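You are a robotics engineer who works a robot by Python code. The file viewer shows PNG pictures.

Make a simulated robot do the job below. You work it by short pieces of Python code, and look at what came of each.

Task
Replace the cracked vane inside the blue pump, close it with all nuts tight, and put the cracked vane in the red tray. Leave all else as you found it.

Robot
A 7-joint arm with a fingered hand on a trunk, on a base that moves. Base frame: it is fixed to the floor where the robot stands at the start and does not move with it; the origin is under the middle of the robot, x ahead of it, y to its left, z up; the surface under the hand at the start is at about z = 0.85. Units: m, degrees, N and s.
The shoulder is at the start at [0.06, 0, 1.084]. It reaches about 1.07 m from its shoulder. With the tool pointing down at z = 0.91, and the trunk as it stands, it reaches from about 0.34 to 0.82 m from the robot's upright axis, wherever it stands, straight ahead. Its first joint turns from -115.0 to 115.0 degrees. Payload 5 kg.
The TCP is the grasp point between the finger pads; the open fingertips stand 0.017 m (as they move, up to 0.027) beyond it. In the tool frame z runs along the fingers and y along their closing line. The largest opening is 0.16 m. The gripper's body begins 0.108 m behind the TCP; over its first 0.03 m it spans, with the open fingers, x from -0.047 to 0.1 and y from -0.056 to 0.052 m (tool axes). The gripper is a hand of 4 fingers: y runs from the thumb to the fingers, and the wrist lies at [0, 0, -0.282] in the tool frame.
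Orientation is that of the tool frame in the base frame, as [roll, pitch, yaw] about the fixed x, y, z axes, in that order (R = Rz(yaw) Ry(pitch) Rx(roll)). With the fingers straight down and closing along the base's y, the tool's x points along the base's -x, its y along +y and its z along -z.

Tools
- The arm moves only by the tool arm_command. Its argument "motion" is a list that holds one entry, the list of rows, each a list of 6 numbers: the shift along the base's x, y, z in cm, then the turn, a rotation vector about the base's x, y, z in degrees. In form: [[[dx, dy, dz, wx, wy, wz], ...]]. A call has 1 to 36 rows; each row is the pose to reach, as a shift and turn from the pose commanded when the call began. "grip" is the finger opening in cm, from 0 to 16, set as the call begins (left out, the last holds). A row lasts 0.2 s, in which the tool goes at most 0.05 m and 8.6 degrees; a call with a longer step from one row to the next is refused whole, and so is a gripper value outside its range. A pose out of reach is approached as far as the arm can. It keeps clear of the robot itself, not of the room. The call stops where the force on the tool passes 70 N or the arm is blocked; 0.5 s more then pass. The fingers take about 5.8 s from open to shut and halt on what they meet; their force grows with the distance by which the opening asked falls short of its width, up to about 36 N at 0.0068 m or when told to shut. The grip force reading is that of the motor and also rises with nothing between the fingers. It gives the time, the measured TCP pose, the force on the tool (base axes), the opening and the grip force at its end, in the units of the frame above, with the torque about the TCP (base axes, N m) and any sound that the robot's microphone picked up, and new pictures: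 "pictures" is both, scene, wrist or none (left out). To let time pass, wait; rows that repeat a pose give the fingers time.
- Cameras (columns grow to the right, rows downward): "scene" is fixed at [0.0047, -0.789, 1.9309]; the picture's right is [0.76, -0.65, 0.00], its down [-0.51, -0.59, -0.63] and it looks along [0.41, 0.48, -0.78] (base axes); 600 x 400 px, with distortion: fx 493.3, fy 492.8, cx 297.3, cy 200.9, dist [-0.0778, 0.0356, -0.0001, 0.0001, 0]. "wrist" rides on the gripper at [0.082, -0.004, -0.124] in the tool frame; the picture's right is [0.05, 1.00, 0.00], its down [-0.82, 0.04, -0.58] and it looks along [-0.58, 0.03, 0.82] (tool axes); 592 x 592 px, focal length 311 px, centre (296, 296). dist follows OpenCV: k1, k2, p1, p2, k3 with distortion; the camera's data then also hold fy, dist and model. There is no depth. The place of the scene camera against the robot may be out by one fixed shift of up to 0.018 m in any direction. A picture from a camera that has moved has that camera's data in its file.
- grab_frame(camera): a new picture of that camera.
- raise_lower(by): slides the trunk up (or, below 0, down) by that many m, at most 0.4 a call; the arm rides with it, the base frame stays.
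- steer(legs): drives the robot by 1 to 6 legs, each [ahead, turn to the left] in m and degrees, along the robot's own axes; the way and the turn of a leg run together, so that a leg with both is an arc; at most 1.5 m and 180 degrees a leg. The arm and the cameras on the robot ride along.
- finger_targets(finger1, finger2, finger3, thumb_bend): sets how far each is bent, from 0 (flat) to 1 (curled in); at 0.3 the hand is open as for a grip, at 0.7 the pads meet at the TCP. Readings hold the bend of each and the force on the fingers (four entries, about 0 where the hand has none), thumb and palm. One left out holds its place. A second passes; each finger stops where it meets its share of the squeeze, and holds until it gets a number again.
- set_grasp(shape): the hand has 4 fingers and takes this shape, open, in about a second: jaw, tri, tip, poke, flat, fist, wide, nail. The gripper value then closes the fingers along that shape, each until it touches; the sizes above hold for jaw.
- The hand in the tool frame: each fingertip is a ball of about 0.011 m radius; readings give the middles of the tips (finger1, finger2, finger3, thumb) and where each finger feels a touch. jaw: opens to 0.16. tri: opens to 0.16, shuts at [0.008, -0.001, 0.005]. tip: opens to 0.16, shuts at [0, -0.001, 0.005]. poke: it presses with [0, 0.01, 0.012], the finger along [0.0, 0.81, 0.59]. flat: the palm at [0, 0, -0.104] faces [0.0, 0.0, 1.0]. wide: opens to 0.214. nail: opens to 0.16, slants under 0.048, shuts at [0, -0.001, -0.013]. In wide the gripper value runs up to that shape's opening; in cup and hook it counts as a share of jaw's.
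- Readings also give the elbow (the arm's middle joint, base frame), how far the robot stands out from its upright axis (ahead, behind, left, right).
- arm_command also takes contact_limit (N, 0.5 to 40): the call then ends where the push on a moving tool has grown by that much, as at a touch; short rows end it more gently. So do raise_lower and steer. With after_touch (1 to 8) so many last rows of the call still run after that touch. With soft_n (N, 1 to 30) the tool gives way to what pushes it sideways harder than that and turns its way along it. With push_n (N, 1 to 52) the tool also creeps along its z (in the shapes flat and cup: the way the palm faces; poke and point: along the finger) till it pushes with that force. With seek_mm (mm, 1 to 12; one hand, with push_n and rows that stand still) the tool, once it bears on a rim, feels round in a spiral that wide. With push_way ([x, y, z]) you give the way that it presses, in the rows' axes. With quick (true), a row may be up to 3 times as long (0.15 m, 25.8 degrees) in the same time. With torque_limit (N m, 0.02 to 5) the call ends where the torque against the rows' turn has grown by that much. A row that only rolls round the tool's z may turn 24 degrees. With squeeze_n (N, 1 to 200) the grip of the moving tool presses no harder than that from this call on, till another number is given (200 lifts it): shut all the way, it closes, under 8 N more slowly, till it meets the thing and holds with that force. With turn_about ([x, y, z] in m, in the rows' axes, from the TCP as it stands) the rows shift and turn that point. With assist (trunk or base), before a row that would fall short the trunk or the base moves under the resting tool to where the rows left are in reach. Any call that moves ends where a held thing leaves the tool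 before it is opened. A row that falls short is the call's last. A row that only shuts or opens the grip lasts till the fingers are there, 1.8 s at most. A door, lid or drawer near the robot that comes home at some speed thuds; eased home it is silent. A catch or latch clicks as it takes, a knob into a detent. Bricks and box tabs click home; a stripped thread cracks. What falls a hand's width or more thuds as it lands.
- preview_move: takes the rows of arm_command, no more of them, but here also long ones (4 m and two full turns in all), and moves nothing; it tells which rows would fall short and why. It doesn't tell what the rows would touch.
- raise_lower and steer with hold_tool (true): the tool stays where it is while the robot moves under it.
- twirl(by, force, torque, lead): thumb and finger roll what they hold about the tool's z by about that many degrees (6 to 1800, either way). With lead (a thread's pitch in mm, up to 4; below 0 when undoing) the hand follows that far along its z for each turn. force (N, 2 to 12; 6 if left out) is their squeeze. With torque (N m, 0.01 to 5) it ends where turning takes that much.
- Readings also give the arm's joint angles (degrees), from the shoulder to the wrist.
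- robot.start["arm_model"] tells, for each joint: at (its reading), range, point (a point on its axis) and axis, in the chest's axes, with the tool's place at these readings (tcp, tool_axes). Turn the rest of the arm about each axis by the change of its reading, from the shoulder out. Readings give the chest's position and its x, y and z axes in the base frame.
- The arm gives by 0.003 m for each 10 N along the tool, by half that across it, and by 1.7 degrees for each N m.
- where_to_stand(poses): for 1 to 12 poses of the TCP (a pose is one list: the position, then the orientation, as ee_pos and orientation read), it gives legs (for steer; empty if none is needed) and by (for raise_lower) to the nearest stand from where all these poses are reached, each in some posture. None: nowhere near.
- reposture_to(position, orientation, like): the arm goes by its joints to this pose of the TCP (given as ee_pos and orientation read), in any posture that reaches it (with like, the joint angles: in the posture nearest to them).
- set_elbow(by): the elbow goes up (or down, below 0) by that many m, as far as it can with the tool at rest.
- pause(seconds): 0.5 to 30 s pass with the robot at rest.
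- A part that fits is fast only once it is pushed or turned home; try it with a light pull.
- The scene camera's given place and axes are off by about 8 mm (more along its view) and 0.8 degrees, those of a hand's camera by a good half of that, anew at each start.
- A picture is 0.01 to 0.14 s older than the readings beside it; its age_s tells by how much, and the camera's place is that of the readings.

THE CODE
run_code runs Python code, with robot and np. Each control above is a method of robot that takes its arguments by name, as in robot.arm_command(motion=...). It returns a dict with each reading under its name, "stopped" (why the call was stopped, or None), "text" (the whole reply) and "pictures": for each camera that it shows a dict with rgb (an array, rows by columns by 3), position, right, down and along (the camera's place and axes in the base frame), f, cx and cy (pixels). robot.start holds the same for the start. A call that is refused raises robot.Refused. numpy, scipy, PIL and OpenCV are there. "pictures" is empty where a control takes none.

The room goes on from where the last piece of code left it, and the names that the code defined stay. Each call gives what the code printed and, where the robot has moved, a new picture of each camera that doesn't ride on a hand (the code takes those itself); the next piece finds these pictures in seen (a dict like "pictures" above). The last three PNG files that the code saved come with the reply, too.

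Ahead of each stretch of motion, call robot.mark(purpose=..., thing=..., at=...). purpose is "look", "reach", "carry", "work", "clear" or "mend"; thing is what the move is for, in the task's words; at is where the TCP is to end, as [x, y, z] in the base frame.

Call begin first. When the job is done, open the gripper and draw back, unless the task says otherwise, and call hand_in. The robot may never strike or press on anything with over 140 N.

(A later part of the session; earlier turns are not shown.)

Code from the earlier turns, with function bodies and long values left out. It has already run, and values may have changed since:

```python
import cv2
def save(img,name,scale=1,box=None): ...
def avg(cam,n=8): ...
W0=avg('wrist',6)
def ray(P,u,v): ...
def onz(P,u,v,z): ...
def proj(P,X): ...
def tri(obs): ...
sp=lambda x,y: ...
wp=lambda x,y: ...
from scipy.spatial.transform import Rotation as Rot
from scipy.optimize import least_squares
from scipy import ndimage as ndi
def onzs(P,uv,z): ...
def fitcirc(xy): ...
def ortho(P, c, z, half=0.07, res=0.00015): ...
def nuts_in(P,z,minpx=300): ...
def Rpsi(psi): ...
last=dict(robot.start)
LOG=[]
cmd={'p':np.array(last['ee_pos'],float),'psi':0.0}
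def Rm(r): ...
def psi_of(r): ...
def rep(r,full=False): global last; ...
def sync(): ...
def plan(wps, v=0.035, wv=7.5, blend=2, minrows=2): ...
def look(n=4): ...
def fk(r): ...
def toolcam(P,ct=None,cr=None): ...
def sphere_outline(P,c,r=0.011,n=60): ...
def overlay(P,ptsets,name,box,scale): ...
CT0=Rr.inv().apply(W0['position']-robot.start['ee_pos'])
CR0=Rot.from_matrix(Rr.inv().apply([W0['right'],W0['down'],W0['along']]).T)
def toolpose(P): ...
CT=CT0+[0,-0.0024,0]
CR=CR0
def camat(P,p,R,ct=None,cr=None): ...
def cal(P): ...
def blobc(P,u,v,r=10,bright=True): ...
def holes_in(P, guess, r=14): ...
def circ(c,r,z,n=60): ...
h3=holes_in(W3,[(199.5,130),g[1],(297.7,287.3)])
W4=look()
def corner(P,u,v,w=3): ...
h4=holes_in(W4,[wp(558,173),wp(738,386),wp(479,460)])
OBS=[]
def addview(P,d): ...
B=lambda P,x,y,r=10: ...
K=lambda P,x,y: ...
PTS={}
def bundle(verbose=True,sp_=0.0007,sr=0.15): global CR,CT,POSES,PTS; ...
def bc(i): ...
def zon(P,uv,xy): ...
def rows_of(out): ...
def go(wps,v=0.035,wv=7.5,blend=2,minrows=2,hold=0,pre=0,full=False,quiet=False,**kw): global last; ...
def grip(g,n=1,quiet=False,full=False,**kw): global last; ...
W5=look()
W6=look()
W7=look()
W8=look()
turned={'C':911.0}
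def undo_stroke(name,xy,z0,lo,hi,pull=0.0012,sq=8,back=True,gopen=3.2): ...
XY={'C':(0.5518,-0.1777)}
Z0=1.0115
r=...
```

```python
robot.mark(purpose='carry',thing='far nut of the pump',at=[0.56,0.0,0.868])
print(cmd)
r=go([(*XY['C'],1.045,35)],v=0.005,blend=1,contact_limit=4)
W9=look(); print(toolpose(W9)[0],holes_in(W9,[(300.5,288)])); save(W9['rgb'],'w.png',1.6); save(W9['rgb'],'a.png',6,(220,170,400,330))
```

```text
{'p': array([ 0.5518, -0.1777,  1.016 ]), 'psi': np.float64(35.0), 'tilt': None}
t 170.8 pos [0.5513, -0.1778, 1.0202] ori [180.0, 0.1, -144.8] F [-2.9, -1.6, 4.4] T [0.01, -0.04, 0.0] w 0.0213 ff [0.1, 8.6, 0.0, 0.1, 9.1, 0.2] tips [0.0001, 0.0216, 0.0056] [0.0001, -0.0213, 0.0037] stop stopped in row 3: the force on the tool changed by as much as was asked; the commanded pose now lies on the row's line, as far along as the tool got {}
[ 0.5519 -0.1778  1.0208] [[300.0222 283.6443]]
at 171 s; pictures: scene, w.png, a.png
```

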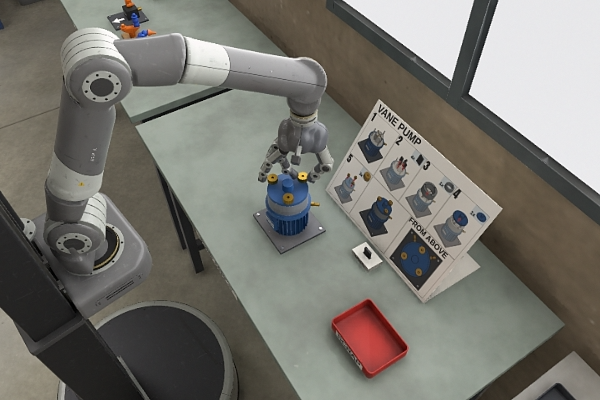

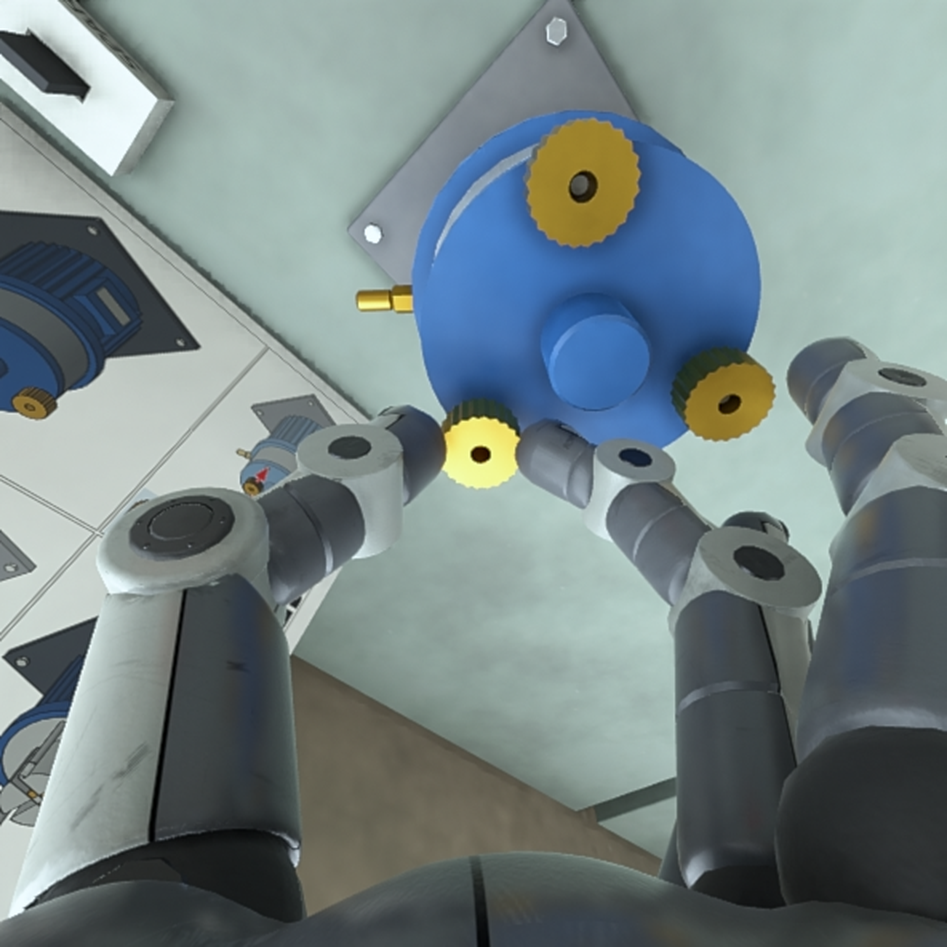

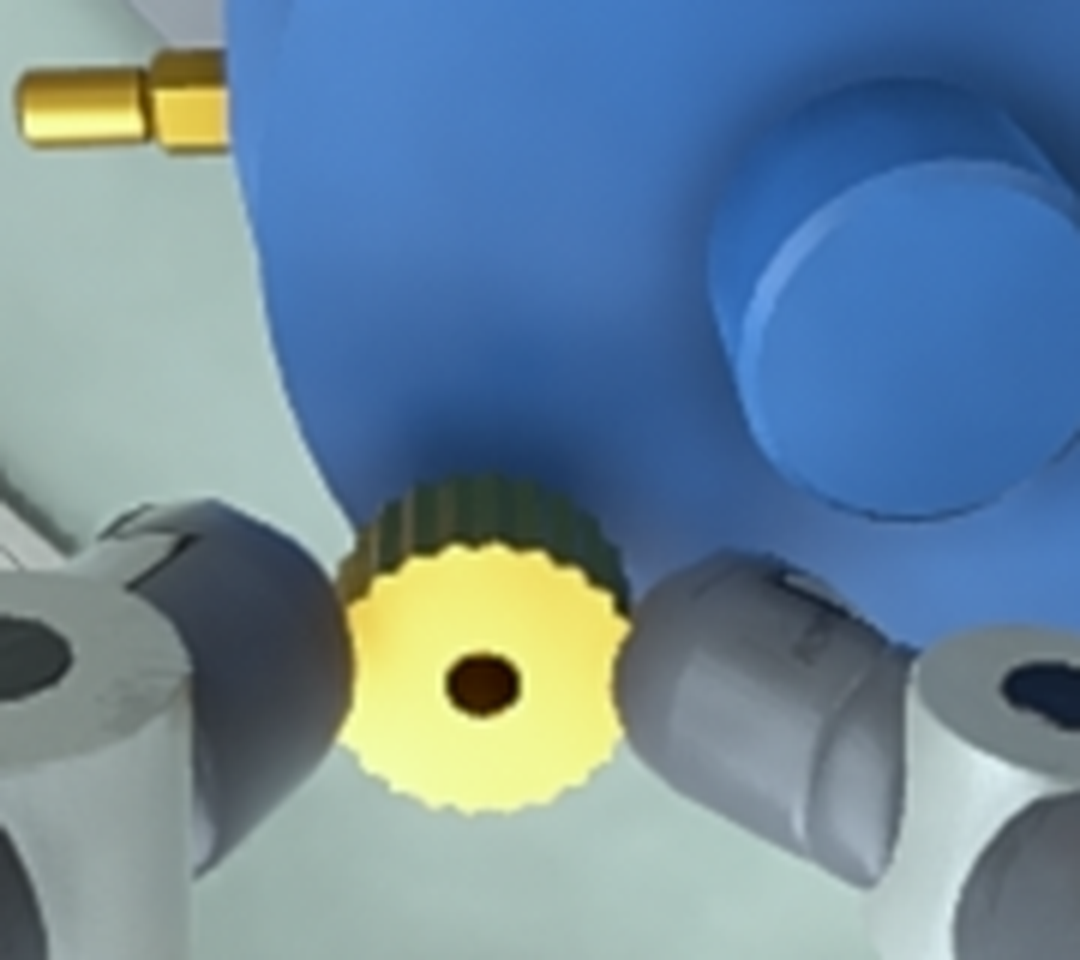

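```python
h5=holes_in(W5,[wp(221,381),wp(417,168),wp(481,460)])
addview(W5,dict(A=h5[0],B=h5[1],C5=h5[2],b3=B(W5,592,247),c3=K(W5,619,246)))
OBS[4][1]['C5']=h4[2]; OBS[0][1]['c3']=K(W0,461,338); OBS[4][1]['c4']=K(W4,332,239)
h7=holes_in(W7,[wp(587,181),wp(740,408),wp(479,461)])
addview(W7,dict(A=h7[0],B=h7[1],b4=B(W7,368,234),b1=B(W7,556,25,12),h3=K(W7,101,174),h1=K(W7,144,95),c4=K(W7,342,231)))
h9=holes_in(W9,[wp(583,186),wp(729,404),wp(480,454)])
addview(W9,dict(A=h9[0],B=h9[1],b4=B(W9,373,233),b1=B(W9,556,31,12),h3=K(W9,114,177),h1=K(W9,157,99),c4=K(W9,348,230)))
bundle()
for i,h in ((3,h3),(4,h4),(5,h5),(6,h7),(7,h9)): print(zon(bc(i),h[2],PTS['C']),POSES[i][0],POSES[i][1].inv().apply(PTS['C5']-POSES[i][0]))
def pnp(P,d,sp_=0.0008,sr=0.12):
    p0,R0_=toolpose(P); ks=list(d)
    f=lambda x:camat(P,p0+x[:3]*1e-3,Rot.from_rotvec(np.radians(x[3:]))*R0_)
    s=least_squares(lambda x:np.r_[x[:3]/(sp_*1e3),x[3:]/sr,((proj(f(x),np.array([PTS[k] for k in ks]))-np.array([d[k] for k in ks]))/.25).ravel()],np.zeros(6),loss='soft_l1',f_scale=2)
    C=f(s.x); C['err']=abs(s.fun[6:]).max()*.25; return C
def autofeat(P,holes=(),bolts=('b1','b2','b3','b4')):
    C=cal(P); d={}
    for k in list(holes)+list(bolts):
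        uv=proj(C,PTS[k])[0]
        if not(15<uv[0]<577 and 13<uv[1]<577): continue
        try: q=holes_in(P,[uv])[0] if k in holes else blobc(P,*uv,r=12)
        except Exception as e: continue
        if np.linalg.norm(q-uv)<4.5: d[k]=q
    return d
for r in [x for x in LOG if x['pictures'] and 'wrist' in x['pictures']][-3:]:
    P=r['pictures']['wrist']; d=autofeat(P,'AB',('b1','b4')); C=pnp(P,d); print(list(d),C['err'],C['tp'],zon(C,holes_in(P,[(300,288)])[0],PTS['C']),r['finger forces'],r['bend'])
```

```text
handeye [-1.5801 -1.0015  0.7126  0.5064 -0.0074 -0.4361] sd [1.0293 0.8635 3.9954 0.1885 0.2542 0.3472] rms 0.2217689921307875 max 1.2378549739802338
pose corr rms [0.5658 0.5444 0.4086 0.0588 0.0763 0.1789]
A [ 0.4821 -0.2024  1.0121] [0.82 0.78 4.14]
B [ 0.4946 -0.1291  1.0118] [0.79 0.78 4.12]
C [ 0.5516 -0.1765  1.0123] [0.81 0.6  4.21]
C5 [ 0.5518 -0.1767  1.0145] [0.59 0.59 4.13]
b1 [ 0.4408 -0.223   0.8606] [1.11 1.17 4.66]
b2 [ 0.4621 -0.0965  0.8601] [1.12 1.16 4.73]
b3 [ 0.5774 -0.1164  0.8647] [ 4.76  0.84 15.24]
b4 [ 0.5545 -0.2422  0.8727] [ 4.18  1.33 17.14]
c1 [ 0.4286 -0.2321  0.854 ] [1.21 1.41 5.22]
c2 [ 0.454  -0.0854  0.8592] [1.2  1.25 4.74]
c3 [ 0.5844 -0.1085  0.8751] [ 5.07  0.88 14.67]
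c4 [ 0.561  -0.2529  0.8748] [ 4.47  1.86 16.58]
h1 [ 0.5687 -0.3473  0.8657] [1.55 2.04 5.23]
h2 [ 0.5563 -0.4145  0.8676] [2.27 4.53 6.57]
h3 [ 0.6105 -0.3527  0.8686] [1.88 2.18 5.29]
(np.float64(1.013275479106821), np.float64(1.2190597978316115e-05)) [ 0.5516 -0.1767  1.0123] [-0.0002  0.0001 -0.0022]
(np.float64(1.0146610679559371), np.float64(0.00021796932211068756)) [ 0.552  -0.1776  1.0139] [-0.0003  0.001  -0.0006]
(np.float64(1.014811831043081), np.float64(5.7930267587066575e-05)) [ 0.5505 -0.1777  1.0131] [ 0.0001  0.0017 -0.0014]
(np.float64(1.0148205049714574), np.float64(0.00017455074315915202)) [ 0.5523 -0.1775  1.0132] [-0.0001  0.001  -0.0013]
(np.float64(1.0154704144790345), np.float64(0.00016078093354006368)) [ 0.5514 -0.1787  1.0201] [-0.0016  0.0014  0.0056]
['A', 'B', 'b4'] 0.12707810144979703 [ 0.5526 -0.1772  1.013 ] (np.float64(1.014934426659537), np.float64(0.00017076372980435374)) [0.1, 6.0, 0.0, 0.0, 8.3, 0.0] [0.26, 0.65, 0.28, 0.65]
['A', 'B', 'b1', 'b4'] 0.10045772604360081 [ 0.5523 -0.1776  1.0141] (np.float64(1.0151884753642186), np.float64(0.00017994715031844827)) [0.1, 6.4, 0.0, 0.1, 8.6, 0.0] [0.27, 0.65, 0.27, 0.65]
['A', 'B', 'b1', 'b4'] 0.18160027307044402 [ 0.552  -0.1782  1.0141] (np.float64(1.0154842512182891), np.float64(0.00015322184890519315)) [0.1, 6.8, 0.0, 0.0, 6.8, 0.0] [0.28, 0.65, 0.26, 0.65]
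at 171 s; pictures: none, as the robot has not moved
```

```python
NT=1.0122
def nutstate(P,name,others,guess=(300,288.5)):
    d=autofeat(P,others); C=pnp(P,d); h=holes_in(P,[guess])[0]; z,e=zon(C,h,PTS[name]); return C,h,z,e,list(d)
def undo_stroke(name,lo,hi,others,pull=0.0015,sq=8,back=True,gopen=3.2,dz=-0.0015):
    xy=XY[name]; z=NT+dz+turned[name]/360*0.001; z=max(z,1.0125)
    if back: go([(*xy,z,lo)],wv=22,blend=1,pre=1,grip=gopen,quiet=True)
    f0=max(last['finger forces'])
    g=grip(1.6,squeeze_n=sq,quiet=True)
    turned[name]+=hi-lo
    r=go([(*xy,z+(hi-lo)/360*.001+pull,hi)],wv=22,blend=1,quiet=True,pictures='wrist')
    C,h,zn,e,ks=nutstate(r['pictures']['wrist'],name,others)
    ex=(zn-PTS[name][2])*1e3-turned[name]/360
    print(name,turned[name],'t',r['t'],'free',f0,'F',r['wrist_force'],'Tz',r['wrist_torque'][2],'w',r['gripper_width'],r['finger forces'],'tool',C['tp'],'hole',h.round(1),'rise %.2f excess %.2f'%((zn-PTS[name][2])*1e3,ex),len(ks),round(C['err'],2))
    return r,ex
robot.mark(purpose='work',thing='far nut of the pump',at=[0.552,-0.178,1.02])
cmd['p']=np.array([0.5515,-0.1782,1.0200]); cmd['psi']=35.0
for i in range(12):
    r,ex=undo_stroke('C',-56,30,'AB')
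    if r['stopped'] or abs(ex)>0.45: break
save(r['pictures']['wrist']['rgb'],'w.png',4,(200,160,440,340))
```

```text
C 1267.0 t 177.1 free 0.1 F [-2.5, -1.8, -3.6] Tz -0.01 w 0.0222 [0.0, 6.1, 0.1, 0.1, 6.6, 0.1] tool [ 0.5523 -0.1768  1.0123] hole [298.5 289.9] rise 3.86 excess 0.34 3 3.37
C 1353.0 t 182.9 free 2.5 F [1.0, -1.5, -1.2] Tz 0.01 w 0.0238 [0.0, 5.2, 0.0, 0.0, 6.6, 0.0] tool [ 0.5523 -0.177   1.0118] hole [298.8 290.6] rise 3.76 excess 0.00 4 3.04
C 1439.0 t 187.9 free 0.5 F [-0.7, -1.1, -0.7] Tz -0.01 w 0.0225 [0.0, 5.8, 0.1, 0.1, 5.8, 0.1] tool [ 0.5519 -0.1772  1.0121] hole [298.5 291.3] rise 3.95 excess -0.05 4 2.74
C 1525.0 t 193.2 free 2.5 F [-1.9, -1.4, -0.4] Tz -0.02 w 0.0223 [0.0, 6.5, 0.0, 0.0, 6.9, 0.0] tool [ 0.5517 -0.1774  1.0127] hole [300.2 287.2] rise 0.70 excess -3.54 5 3.63
at 193 s; pictures: scene, w.png
```

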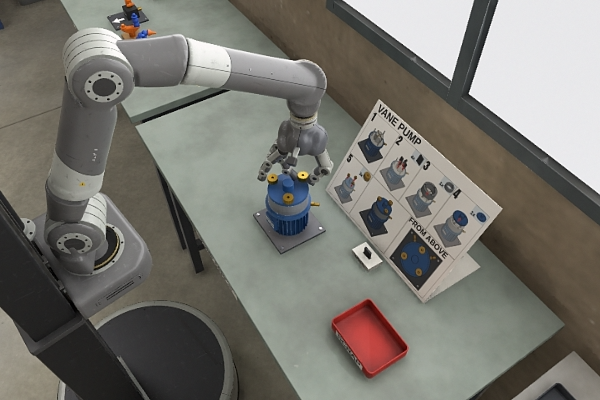

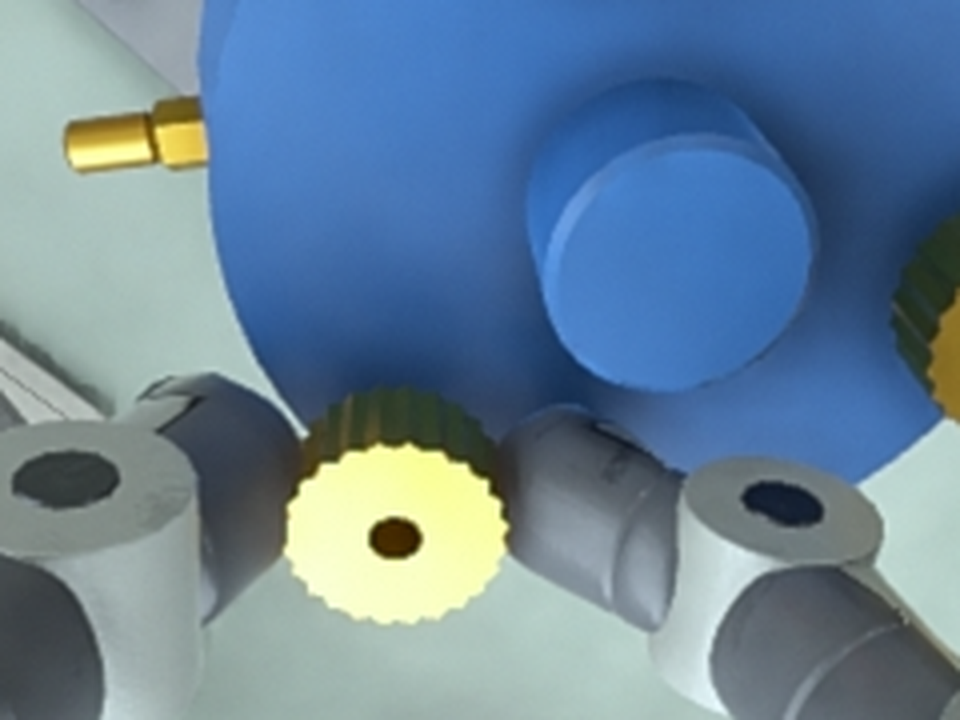

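```python
def holes_in(P,guess,r=15):
    out=[]
    for u,v in guess:
        for it in range(2):
            u0,v0=int(round(u)),int(round(v)); w=cv2.resize(P['rgb'][v0-r:v0+r+1,u0-r:u0+r+1],None,fx=4,fy=4,interpolation=cv2.INTER_CUBIC).astype(float)
            y=w[...,0]-w[...,2]; bg=np.median(y); R_=w[...,0]; bR=np.median(R_)
            m=ndi.binary_fill_holes((y<bg*.5)|(R_<bR*.6)); L,n=ndi.label(m); best=None
            for i in range(1,n+1):
                yy,xx=np.nonzero(L==i)
                if len(xx)<16*20: continue
                dd=np.hypot(xx.mean()-4*r-2,yy.mean()-4*r-2)
                if best is None or dd<best[0]: best=(dd,xx.mean(),yy.mean())
            u,v=u0-r+(best[1]+.5)/4-.5,v0-r+(best[2]+.5)/4-.5
        out.append([u,v])
    return np.array(out)
def nutstate(P,name,others,guess=(300,289.5)):
    d=autofeat(P,others); C=pnp(P,d)
    while C['err']>0.9 and len(d)>2:
        k=max([k for k in d if k[0]=='b'],key=lambda k:np.linalg.norm(proj(C,PTS[k])[0]-d[k])); del d[k]; C=pnp(P,d)
    h=holes_in(P,[guess])[0]; z,e=zon(C,h,PTS[name]); return C,h,z,e,list(d)
rs=[x for x in LOG if x['pictures'] and 'wrist' in x['pictures']][-5:]
for r in rs:
    C,h,z,e,ks=nutstate(r['pictures']['wrist'],'C','AB'); print(ks,round(C['err'],2),C['tp'],h,(z-PTS['C'][2])*1e3,e,r.get('touch'),[o[0] for o in nuts_in(C,z) if abs(o[2][0]-300)<10])
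save(np.hstack([r['pictures']['wrist']['rgb'][240:330,260:340] for r in rs]),'a.png',4)
```

```text
['A', 'B', 'b1', 'b4'] 0.18 [ 0.552  -0.1782  1.0141] [300.1278 289.0925] 3.195014481659264 0.0001569824362422419 [None, [-0.001, 0.0138, 0.0063], None, [-0.0014, -0.0128, 0.0043]] [array([ 0.5515, -0.1766,  0.0126])]
['B', 'b4'] 0.1 [ 0.5522 -0.1775  1.013 ] [298.5185 289.9216] 3.9296016658763033 0.0004991989592473757 [None, [-0.0006, 0.0128, 0.006], None, [-0.0006, -0.0129, 0.004]] [array([ 0.5517, -0.177 ,  0.0125])]
['A', 'B', 'b4'] 0.15 [ 0.5523 -0.1772  1.0119] [298.8117 290.6242] 3.7830391227215987 0.00017340846583835745 [None, [-0.0005, 0.0117, 0.0055], None, [0.0011, -0.0133, 0.003]] [array([ 0.5515, -0.1767,  0.0126])]
['A', 'B', 'b4'] 0.15 [ 0.5519 -0.1773  1.0123] [298.5051 291.2591] 3.975578388878853 0.00018458632634888933 [None, [0.0004, 0.0125, 0.0063], None, [-0.0005, -0.0135, 0.0043]] [array([ 0.5516, -0.1767,  0.0126])]
['A', 'B', 'b1', 'b4'] 0.33 [ 0.5517 -0.1774  1.0128] [298.3183 294.1308] 6.6603363071098265 0.00024322961417793372 [None, [0.0001, 0.0113, 0.0055], None, [-0.0013, -0.0137, 0.0037]] [array([ 0.5509, -0.1767,  0.0118])]
at 193 s; pictures: a.png
```

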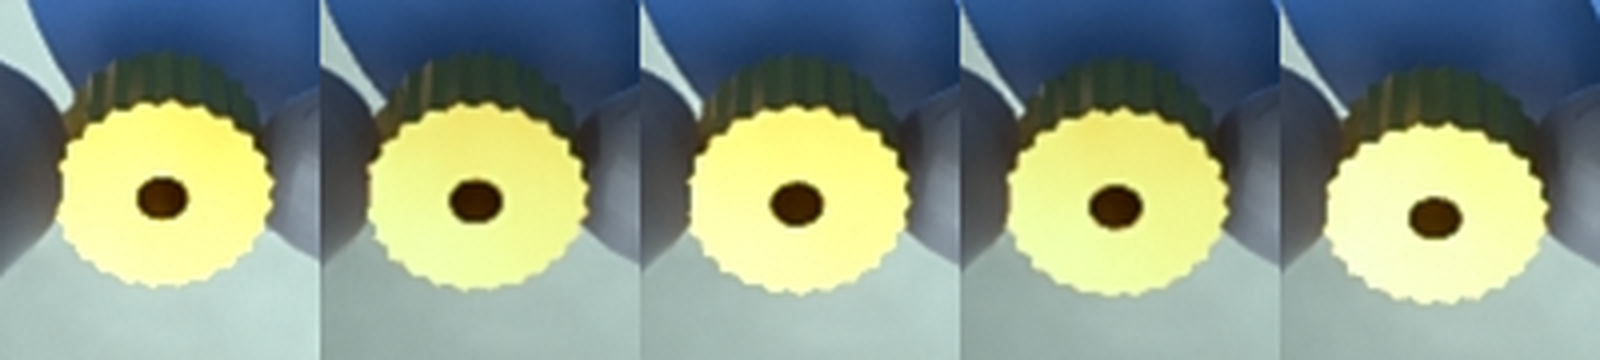

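```python
robot.mark(purpose='carry',thing='far nut of the pump',at=[0.60,-0.02,0.872])
cmd['p']=np.array([0.5517,-0.1775,1.0132])
r=go([(0.5517,-0.1775,1.045,30)],v=0.004,blend=2)
W10=look(); print(toolpose(W10)[0],holes_in(W10,[(300.5,290)])); save(W10['rgb'],'w.png',1.6); save(W10['rgb'],'a.png',6,(220,170,400,330))
S=avg('scene',6); save(S['rgb'],'s.png',9,(255,135,345,225))
```

```text
t 195.7 pos [0.5504, -0.1754, 1.046] ori [-180.0, -0.2, -149.8] F [0.5, -0.3, 0.4] T [0.02, 0.0, 0.0] w 0.0215 ff [0.1, 6.1, 0.1, 0.1, 6.0, 0.1] tips [0.0004, 0.021, 0.0063] [-0.0002, -0.0228, 0.0042] stop None {}
[ 0.5517 -0.1756  1.045 ] [[299.6555 294.0234]]
at 196 s; pictures: scene, w.png, a.png, s.png
```

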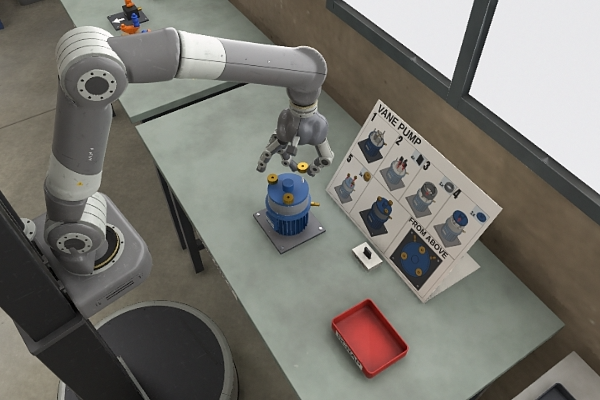

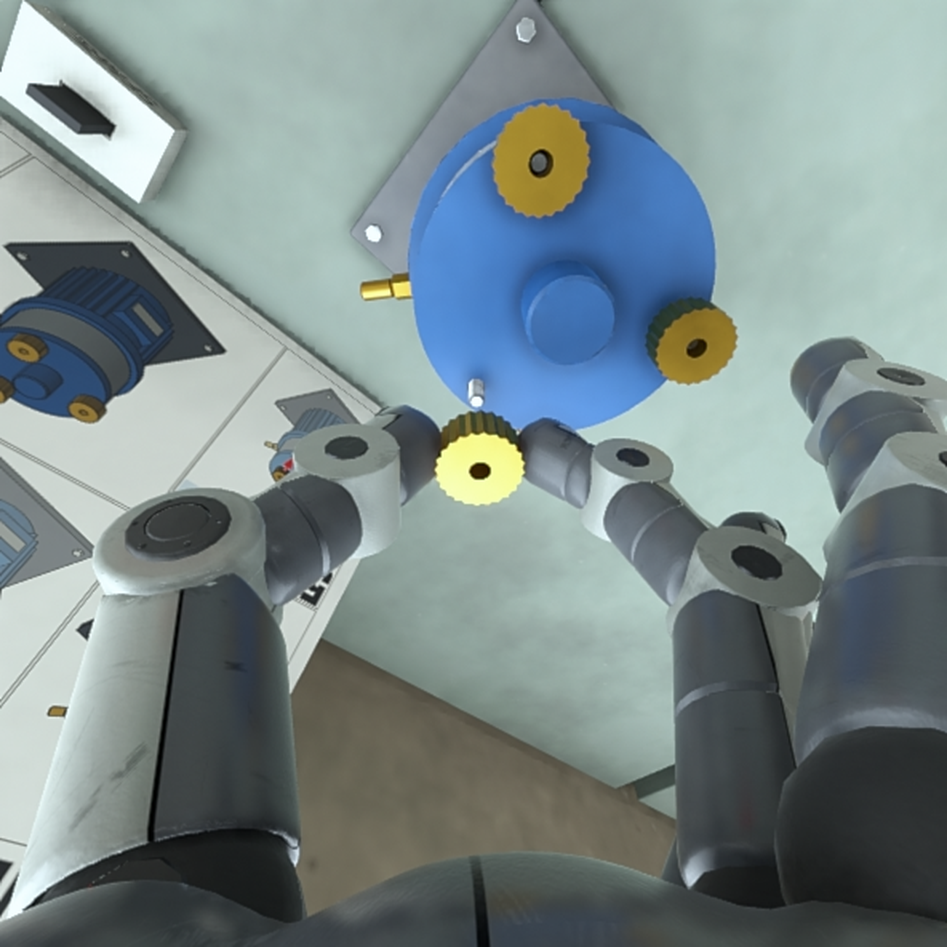

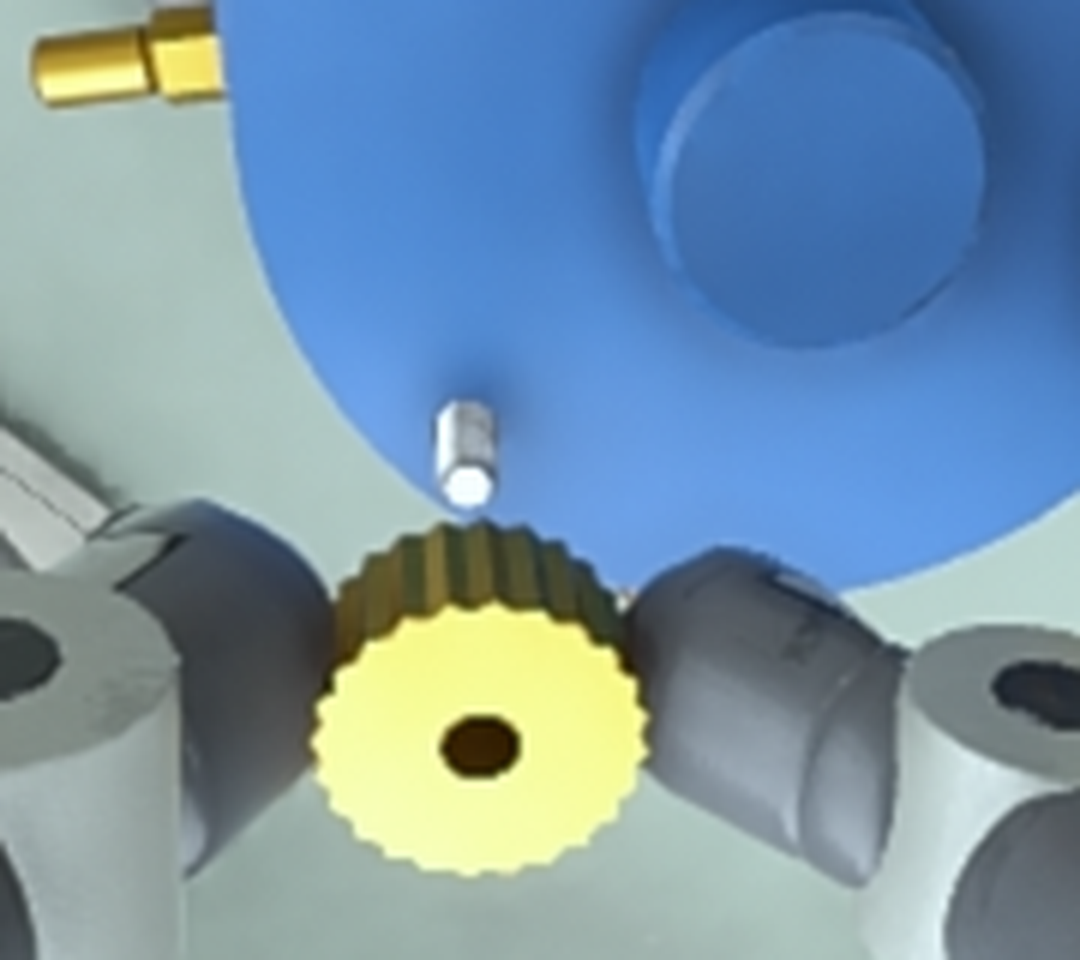

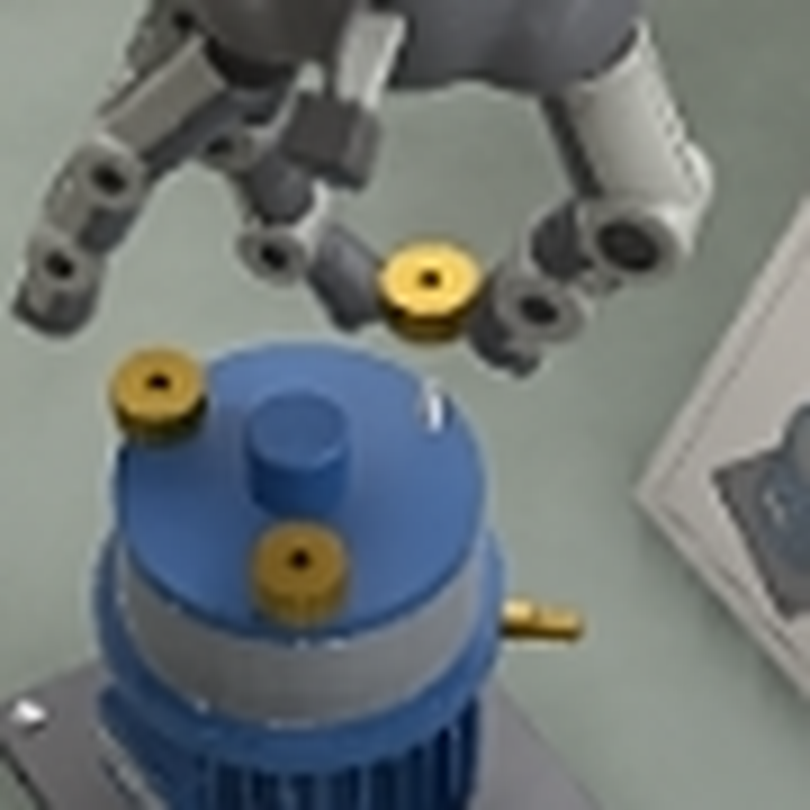

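```python
def settle_sync():
    P=robot.grab_frame(camera='wrist')['pictures']['wrist']; p,R=toolpose(P); cmd['p']=(p+np.array(last['ee_pos']))/2; return P
PARK={'C':(0.60,-0.02),'B':(0.535,-0.005),'A':(0.47,0.01)}
go([(0.585,-0.06,1.04,-5),(*PARK['C'],0.96,-20),(*PARK['C'],0.884,-20)],v=0.03)
r=go([(*PARK['C'],0.860,-20)],v=0.0015,blend=1,contact_limit=2.5,full=True)
P=look(); print(toolpose(P)[0],holes_in(P,[(300.5,292)])); save(P['rgb'],'w.png',1.6)
```

```text
t 198.7 pos [0.5994, -0.0174, 0.8847] ori [179.7, -0.1, 160.6] F [0.8, 0.2, -0.5] T [-0.01, 0.01, 0.0] w 0.0214 ff [0.1, 6.1, 0.0, 0.0, 6.1, 0.1] tips [0.0004, 0.021, 0.0063] [-0.0002, -0.0228, 0.0042] stop None {}
t: 202.0
ee_pos: [0.5995, -0.0194, 0.8686]
orientation: [179.8, -0.1, 160.0]
wrist_force: [-0.3, 0.2, 0.9]
wrist_torque: [0.0, -0.04, 0.01]
gripper_width: 0.0218
finger_force: 8.1
shape: tip
bend: [0.27, 0.65, 0.27, 0.64]
finger forces: [0.1, 7.8, 0.0, 0.1, 7.3, 0.0]
fingertips: [[0.0304, 0.0953, 0.0042], [0.0004, 0.021, 0.0063], [-0.0291, 0.0936, 0.0036], [0.0001, -0.0225, 0.0032]]
touch: [-, [-0.0001, 0.0145, 0.0075], -, [-0.0002, -0.0134, 0.0048]]
joint angles: [9.0, 30.9, 8.6, 103.6, -20.0, 53.7, -81.8]
elbow: [0.2917, -0.0271, 1.3937]
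joints allow a turn about the tool's z of: [360.0, -110.0]
trunk travel left (down, up): [-0.693, 0.297]
robot x, y, heading: [-0.0021, 0.0006, -0.0]
stands out: [0.675, 0.302, 0.345, 0.345]
chest position: [0.0005, 0.0005, 1.0841]
chest axes: [[1.0, 0.0, 0.0], [0.0, 1.0, 0.0], [0.0, 0.0, 1.0]]
stopped in row 14: the force on the tool changed by as much as was asked; the commanded pose now lies on the row's line, as far along as the tool got
[ 0.6003 -0.0196  0.8667] [[301.0869 294.1868]]
at 202 s; pictures: scene, w.png
```

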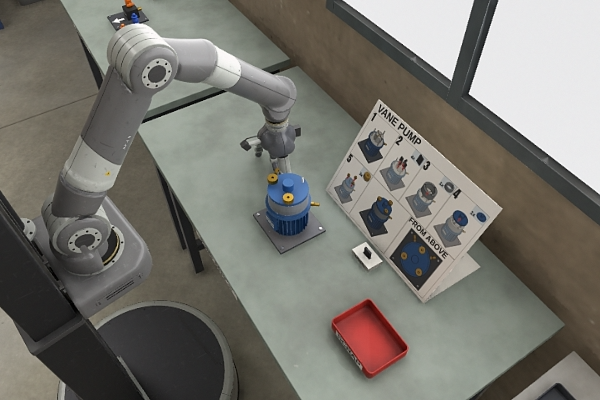

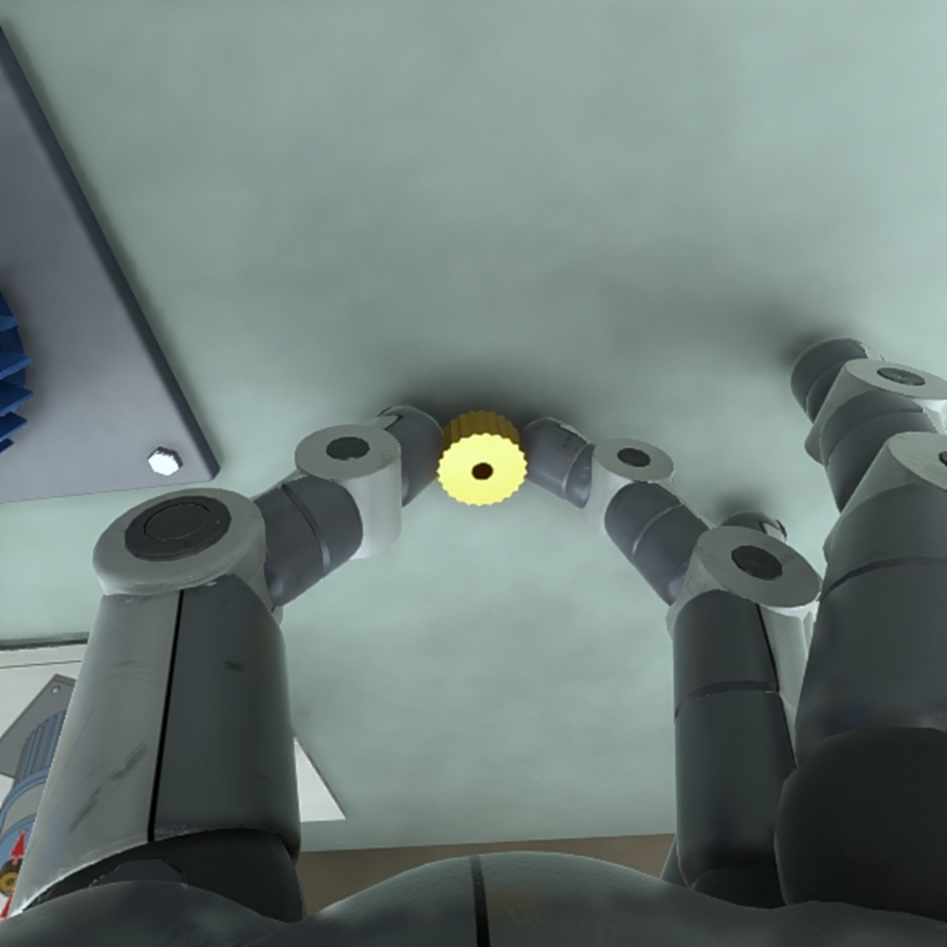

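```python
cmd['p']=np.array([0.60,-0.02,0.8675]); cmd['psi']=-20.
robot.mark(purpose='clear',thing='far nut of the pump',at=[0.60,-0.02,0.95])
grip(3.6)
PC=look(); hC=holes_in(PC,[(300.5,289)]); print(toolpose(PC)[0],hC); save(PC['rgb'],'a.png',5,(220,220,400,340))
robot.mark(purpose='reach',thing='left nut of the pump',at=[0.4946,-0.130,1.013])
XY['B']=(0.4946,-0.1300)
go([(0.60,-0.02,0.96,-25),(0.54,-0.075,1.065,-70),(*XY['B'],1.06,-114),(*XY['B'],1.038,-114)],v=0.035,wv=8)
W11=look(); save(W11['rgb'],'w.png',1.6); print(toolpose(W11)[0])
```

```text
t 203.5 pos [0.5996, -0.0194, 0.8686] ori [179.8, -0.1, 160.0] F [0.5, -1.2, 0.9] T [-0.01, -0.02, 0.0] w 0.038 ff [0.0, 0.3, 0.1, 0.0, 0.2, 0.1] tips [-0.0001, 0.0285, 0.006] [0.0, -0.0306, 0.0041] stop None {}
[ 0.6004 -0.0196  0.8667] [[299.6319 285.0985]]
t 207.6 pos [0.4922, -0.1276, 1.0398] ori [179.7, 0.0, 66.2] F [0.1, -0.5, -0.3] T [-0.03, 0.01, -0.04] w 0.0348 ff [0.1, 0.0, 0.0, 0.0, 0.1, 0.1] tips [-0.0001, 0.0285, 0.006] [-0.0001, -0.0298, 0.0042] stop None {}
[ 0.493  -0.127   1.0382]
at 208 s; pictures: scene, a.png, w.png
```

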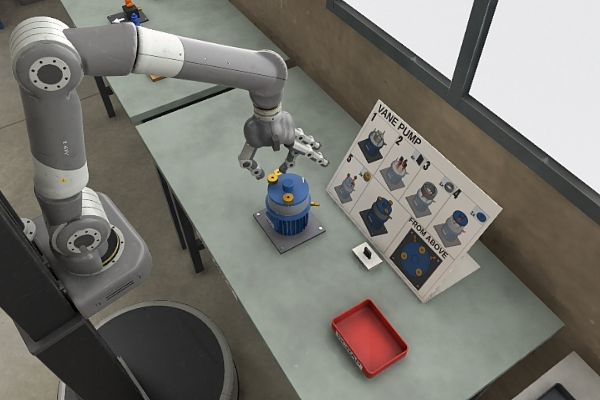

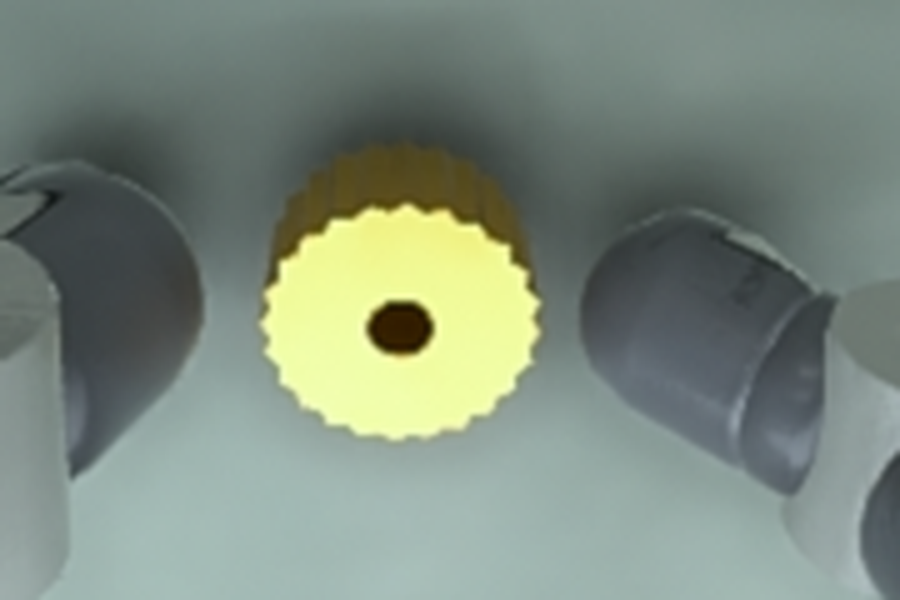

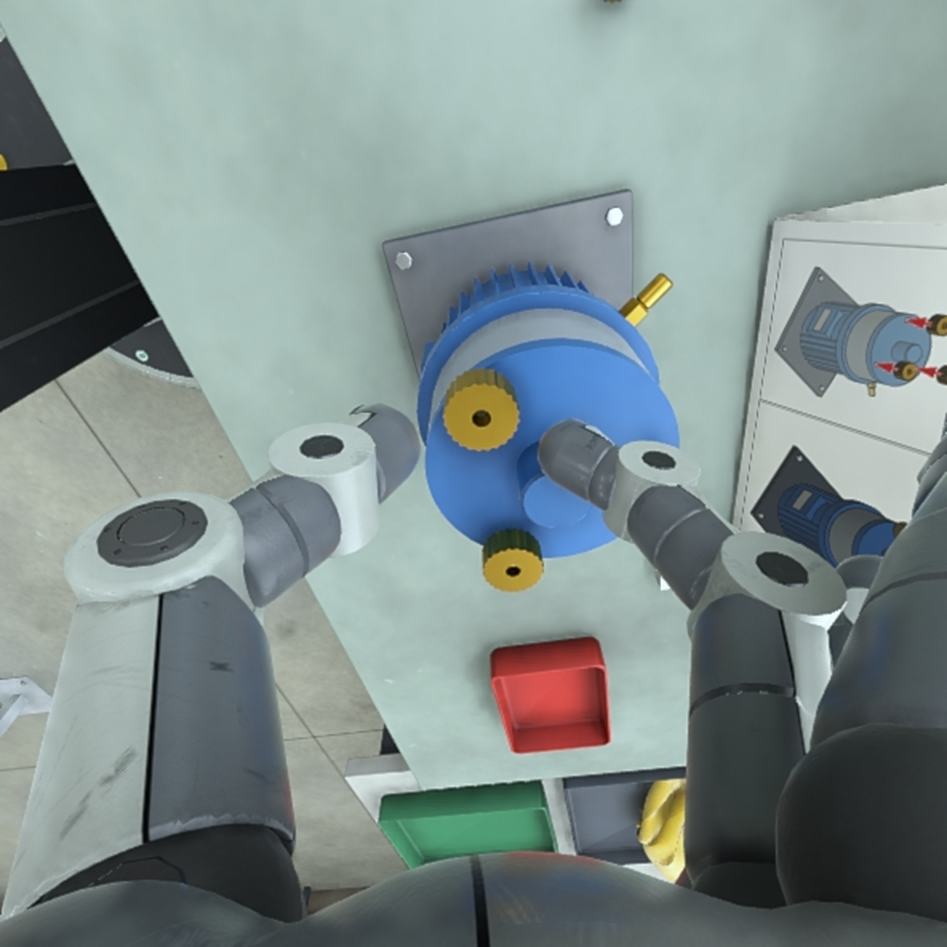

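```python
h11=holes_in(W11,[wp(513,571),wp(481,418)],r=10)
addview(W11,dict(A=h11[0],B=h11[1],b2=B(W11,403,261),b3=B(W11,615,216),c2=K(W11,383,241),c3=K(W11,632,189)))
h10=holes_in(W10,[wp(540,163),wp(695,348)],r=12)
addview(W10,dict(A=h10[0],B=h10[1],b4=B(W10,373,233),b1=B(W10,526,30,12),c4=K(W10,350,232),h3=K(W10,139,202),h1=K(W10,176,130),h2=K(W10,24,3)))
EXTRA=[('C5',6,np.array([0,-0.0002,np.nan]),np.array([.0006,.0003,1]))]
def bundle(verbose=True,sp_=0.0007,sr=0.15):
    global CT,CR,PTS,POSES
    names=sorted({k for P,d in OBS for k in d if sum(k in dd for _,dd in OBS)>1})
    X0=[PTS[k] if k in PTS else tri([(cal(P),*d[k]) for P,d in OBS if k in d])[0] for k in names]
    tp=[toolpose(P) for P,_ in OBS]; n=len(OBS)
    def unpack(x):
        ct=CT0+x[:3]*1e-3; cr=CR0*Rot.from_rotvec(np.radians(x[3:6]))
        ps=[(tp[i][0]+x[6+6*i:9+6*i]*1e-3,Rot.from_rotvec(np.radians(x[9+6*i:12+6*i]))*tp[i][1]) for i in range(n)]
        return ct,cr,ps,dict(zip(names,np.array(X0)+x[6+6*n:].reshape(-1,3)*1e-3))
    def res(x):
        ct,cr,ps,X=unpack(x); o=[x[:3]/4,x[3:6]/0.45]
        for i in range(n): o+=[x[6+6*i:9+6*i]/(sp_*1e3),x[9+6*i:12+6*i]/sr]
        for i,(P,d) in enumerate(OBS):
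            ks=[k for k in d if k in X]
            if ks: o.append(((proj(camat(P,*ps[i],ct,cr),np.array([X[k] for k in ks]))-np.array([d[k] for k in ks]))/0.35).ravel())
        for k,i,t,s in EXTRA:
            e=X[k]-t if i is None else ps[i][1].inv().apply(X[k]-ps[i][0])-t
            o.append(np.nan_to_num(e)/s)
        return np.concatenate(o)
    s=least_squares(res,np.zeros(6+6*n+3*len(names)),loss='soft_l1',f_scale=2.0)
    CT,CR,POSES,X=unpack(s.x); PTS.update(X); sd=np.sqrt(np.diag(np.linalg.inv(s.jac.T@s.jac)))
    if verbose:
        print('handeye',s.x[:6],'sd',sd[:6],'rms',np.sqrt(np.mean(s.fun[6+6*n:]**2))*.35,'max',abs(s.fun[6+6*n:]).max()*.35)
        print('pose corr rms',np.sqrt((s.x[6:6+6*n].reshape(-1,6)**2).mean(0)))
        for j,k in enumerate(names): print(k,X[k],sd[6+6*n+3*j:9+6*n+3*j].round(2))
bundle()
print(POSES[8][0],POSES[8][1].as_euler('xyz',degrees=True),cmd)
C=bc(9); print('stud top',zon(C,(220+468/6-.5,170+486/6-.5),PTS['C']))
```

```text
handeye [-1.245  -1.5767  1.1452  0.4817  0.0084 -0.2532] sd [0.7167 0.6157 4.0297 0.1234 0.2132 0.2934] rms 0.23459332945676847 max 1.1893671606228793
pose corr rms [0.5531 0.6374 0.5173 0.0694 0.0782 0.1768]
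A [ 0.4818 -0.2025  1.0114] [0.6  0.59 4.12]
B [ 0.4945 -0.1291  1.0111] [0.48 0.5  4.11]
C [ 0.5516 -0.1768  1.0113] [0.66 0.4  4.21]
C5 [ 0.5518 -0.177   1.0137] [0.41 0.38 4.11]
b1 [ 0.4404 -0.2228  0.8592] [0.88 0.89 4.54]
b2 [ 0.462  -0.0961  0.8594] [0.76 0.77 4.52]
b3 [ 0.5791 -0.1163  0.8591] [0.9  0.6  5.15]
b4 [ 0.5545 -0.2424  0.8705] [ 2.92  1.01 12.38]
c1 [ 0.428  -0.232   0.8523] [1.02 1.18 5.16]
c2 [ 0.4536 -0.0841  0.8554] [0.85 0.86 4.57]
c3 [ 0.5909 -0.108   0.8552] [1.05 0.64 5.26]
c4 [ 0.5613 -0.2532  0.8716] [ 3.21  1.4  12.33]
h1 [ 0.5684 -0.348   0.8635] [1.4  1.75 4.9 ]
h2 [ 0.5564 -0.416   0.8648] [1.79 2.73 5.17]
h3 [ 0.6114 -0.3546  0.8649] [1.69 1.9  4.96]
[ 0.4934 -0.1277  1.0383] [179.5981  -0.0492  66.2174] {'p': array([ 0.4946, -0.13  ,  1.038 ]), 'psi': np.float64(-114.0), 'tilt': None}
stud top (np.float64(1.0061387370088335), np.float64(0.0001409160686905704))
at 208 s; pictures: none, as the robot has not moved
```

```python
PTS['b4']=onz(bc(9),*OBS[9][1]['b4'],0.8592); EXTRA.append(('b4',None,np.array([np.nan,np.nan,0.8592]),np.array([1,1,.002])))
cmd['p']=np.array([0.4936,-0.1280,1.0383]); XY['B']=(0.4945,-0.1291)
r=go([(*XY['B'],1.0122,-114)],v=0.006,grip=3.3,pictures='wrist')
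P=r['pictures']['wrist']; C,h,z,e,ks=nutstate(P,'B','A',(300,286)); print(C['tp'],h,z,ks,C['err'])
robot.mark(purpose='work',thing='left nut of the pump',at=[0.4945,-0.1291,1.016])
grip(1.2,squeeze_n=22,full=True)
r=go([(*XY['B'],1.0124,-24)],wv=12,blend=2,pictures='wrist',full=True); turned['B']=90.
P=look(); C,h,z,e,ks=nutstate(P,'B','A',(300,286)); print(C['tp'],h,z,ks,C['err']); save(P['rgb'],'w.png',1.6)
```

```text
t 209.2 pos [0.4939, -0.1305, 1.0139] ori [179.7, 0.0, 66.2] F [0.3, 0.1, 0.1] T [0.01, 0.06, 0.01] w 0.033 ff [0.1, 0.1, 0.0, 0.0, 0.0, 0.1] tips [-0.0001, 0.0271, 0.006] [-0.0001, -0.0298, 0.0042] stop None {}
[ 0.4942 -0.1291  1.0132] [298.7745 284.9898] 1.0114929665003967 ['A', 'b2', 'b3'] 0.07960054085586421
t: 211.2
ee_pos: [0.494, -0.1284, 1.0123]
orientation: [179.6, 0.1, 66.2]
wrist_force: [-0.3, 0.8, -0.1]
mean force: [-0.03, 0.1, 0.0]
wrist_torque: [-0.01, 0.0, 0.02]
gripper_width: 0.0222
finger_force: 22.0
shape: tip
bend: [0.23, 0.66, 0.21, 0.64]
finger forces: [0.0, 19.2, 0.1, 0.0, 19.8, 0.0]
fingertips: [[0.0299, 0.0985, 0.003], [0.0004, 0.0204, 0.0057], [-0.03, 0.1017, 0.0011], [-0.0009, -0.0231, 0.0045]]
touch: [-, [0.0007, 0.0135, 0.0057], -, [-0.0003, -0.0136, 0.0045]]
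joint angles: [10.6, 8.0, -6.4, 112.7, -18.0, 69.2, -12.8]
elbow: [0.1503, -0.0183, 1.46]
joints allow a turn about the tool's z of: [190.0, -160.0]
trunk travel left (down, up): [-0.693, 0.297]
robot x, y, heading: [-0.0021, 0.0006, -0.0]
stands out: [0.613, 0.302, 0.345, 0.345]
chest position: [0.0006, 0.0004, 1.0841]
chest axes: [[1.0, 0.0, -0.0001], [0.0, 1.0, 0.0], [0.0001, 0.0, 1.0]]
t: 213.6
ee_pos: [0.494, -0.128, 1.0128]
orientation: [179.7, -0.1, 156.5]
wrist_force: [-3.1, 1.5, -0.5]
wrist_torque: [0.03, 0.0, -0.04]
gripper_width: 0.0218
finger_force: 22.3
shape: tip
bend: [0.27, 0.66, 0.26, 0.64]
finger forces: [0.1, 19.4, 0.0, 0.1, 18.6, 0.0]
fingertips: [[0.0298, 0.093, 0.0053], [0.0004, 0.0204, 0.0057], [-0.0294, 0.0957, 0.0042], [-0.0009, -0.0231, 0.0045]]
touch: [-, [-0.0007, 0.0116, 0.0052], -, [0.0006, -0.0139, 0.0046]]
joint angles: [17.3, 8.3, 0.6, 112.3, -19.0, 70.0, -102.7]
elbow: [0.1541, -0.0274, 1.4601]
joints allow a turn about the tool's z of: [280.0, -70.0]
trunk travel left (down, up): [-0.693, 0.297]
robot x, y, heading: [-0.0021, 0.0006, -0.0]
stands out: [0.575, 0.302, 0.345, 0.345]
chest position: [0.0004, 0.0006, 1.0841]
chest axes: [[1.0, 0.0, 0.0001], [0.0, 1.0, -0.0002], [-0.0001, 0.0002, 1.0]]
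[ 0.4937 -0.1289  1.0115] [297.9718 285.8422] 1.009158761225208 ['b1', 'b2'] 0.24991066845174714
at 214 s; pictures: scene, w.png
```

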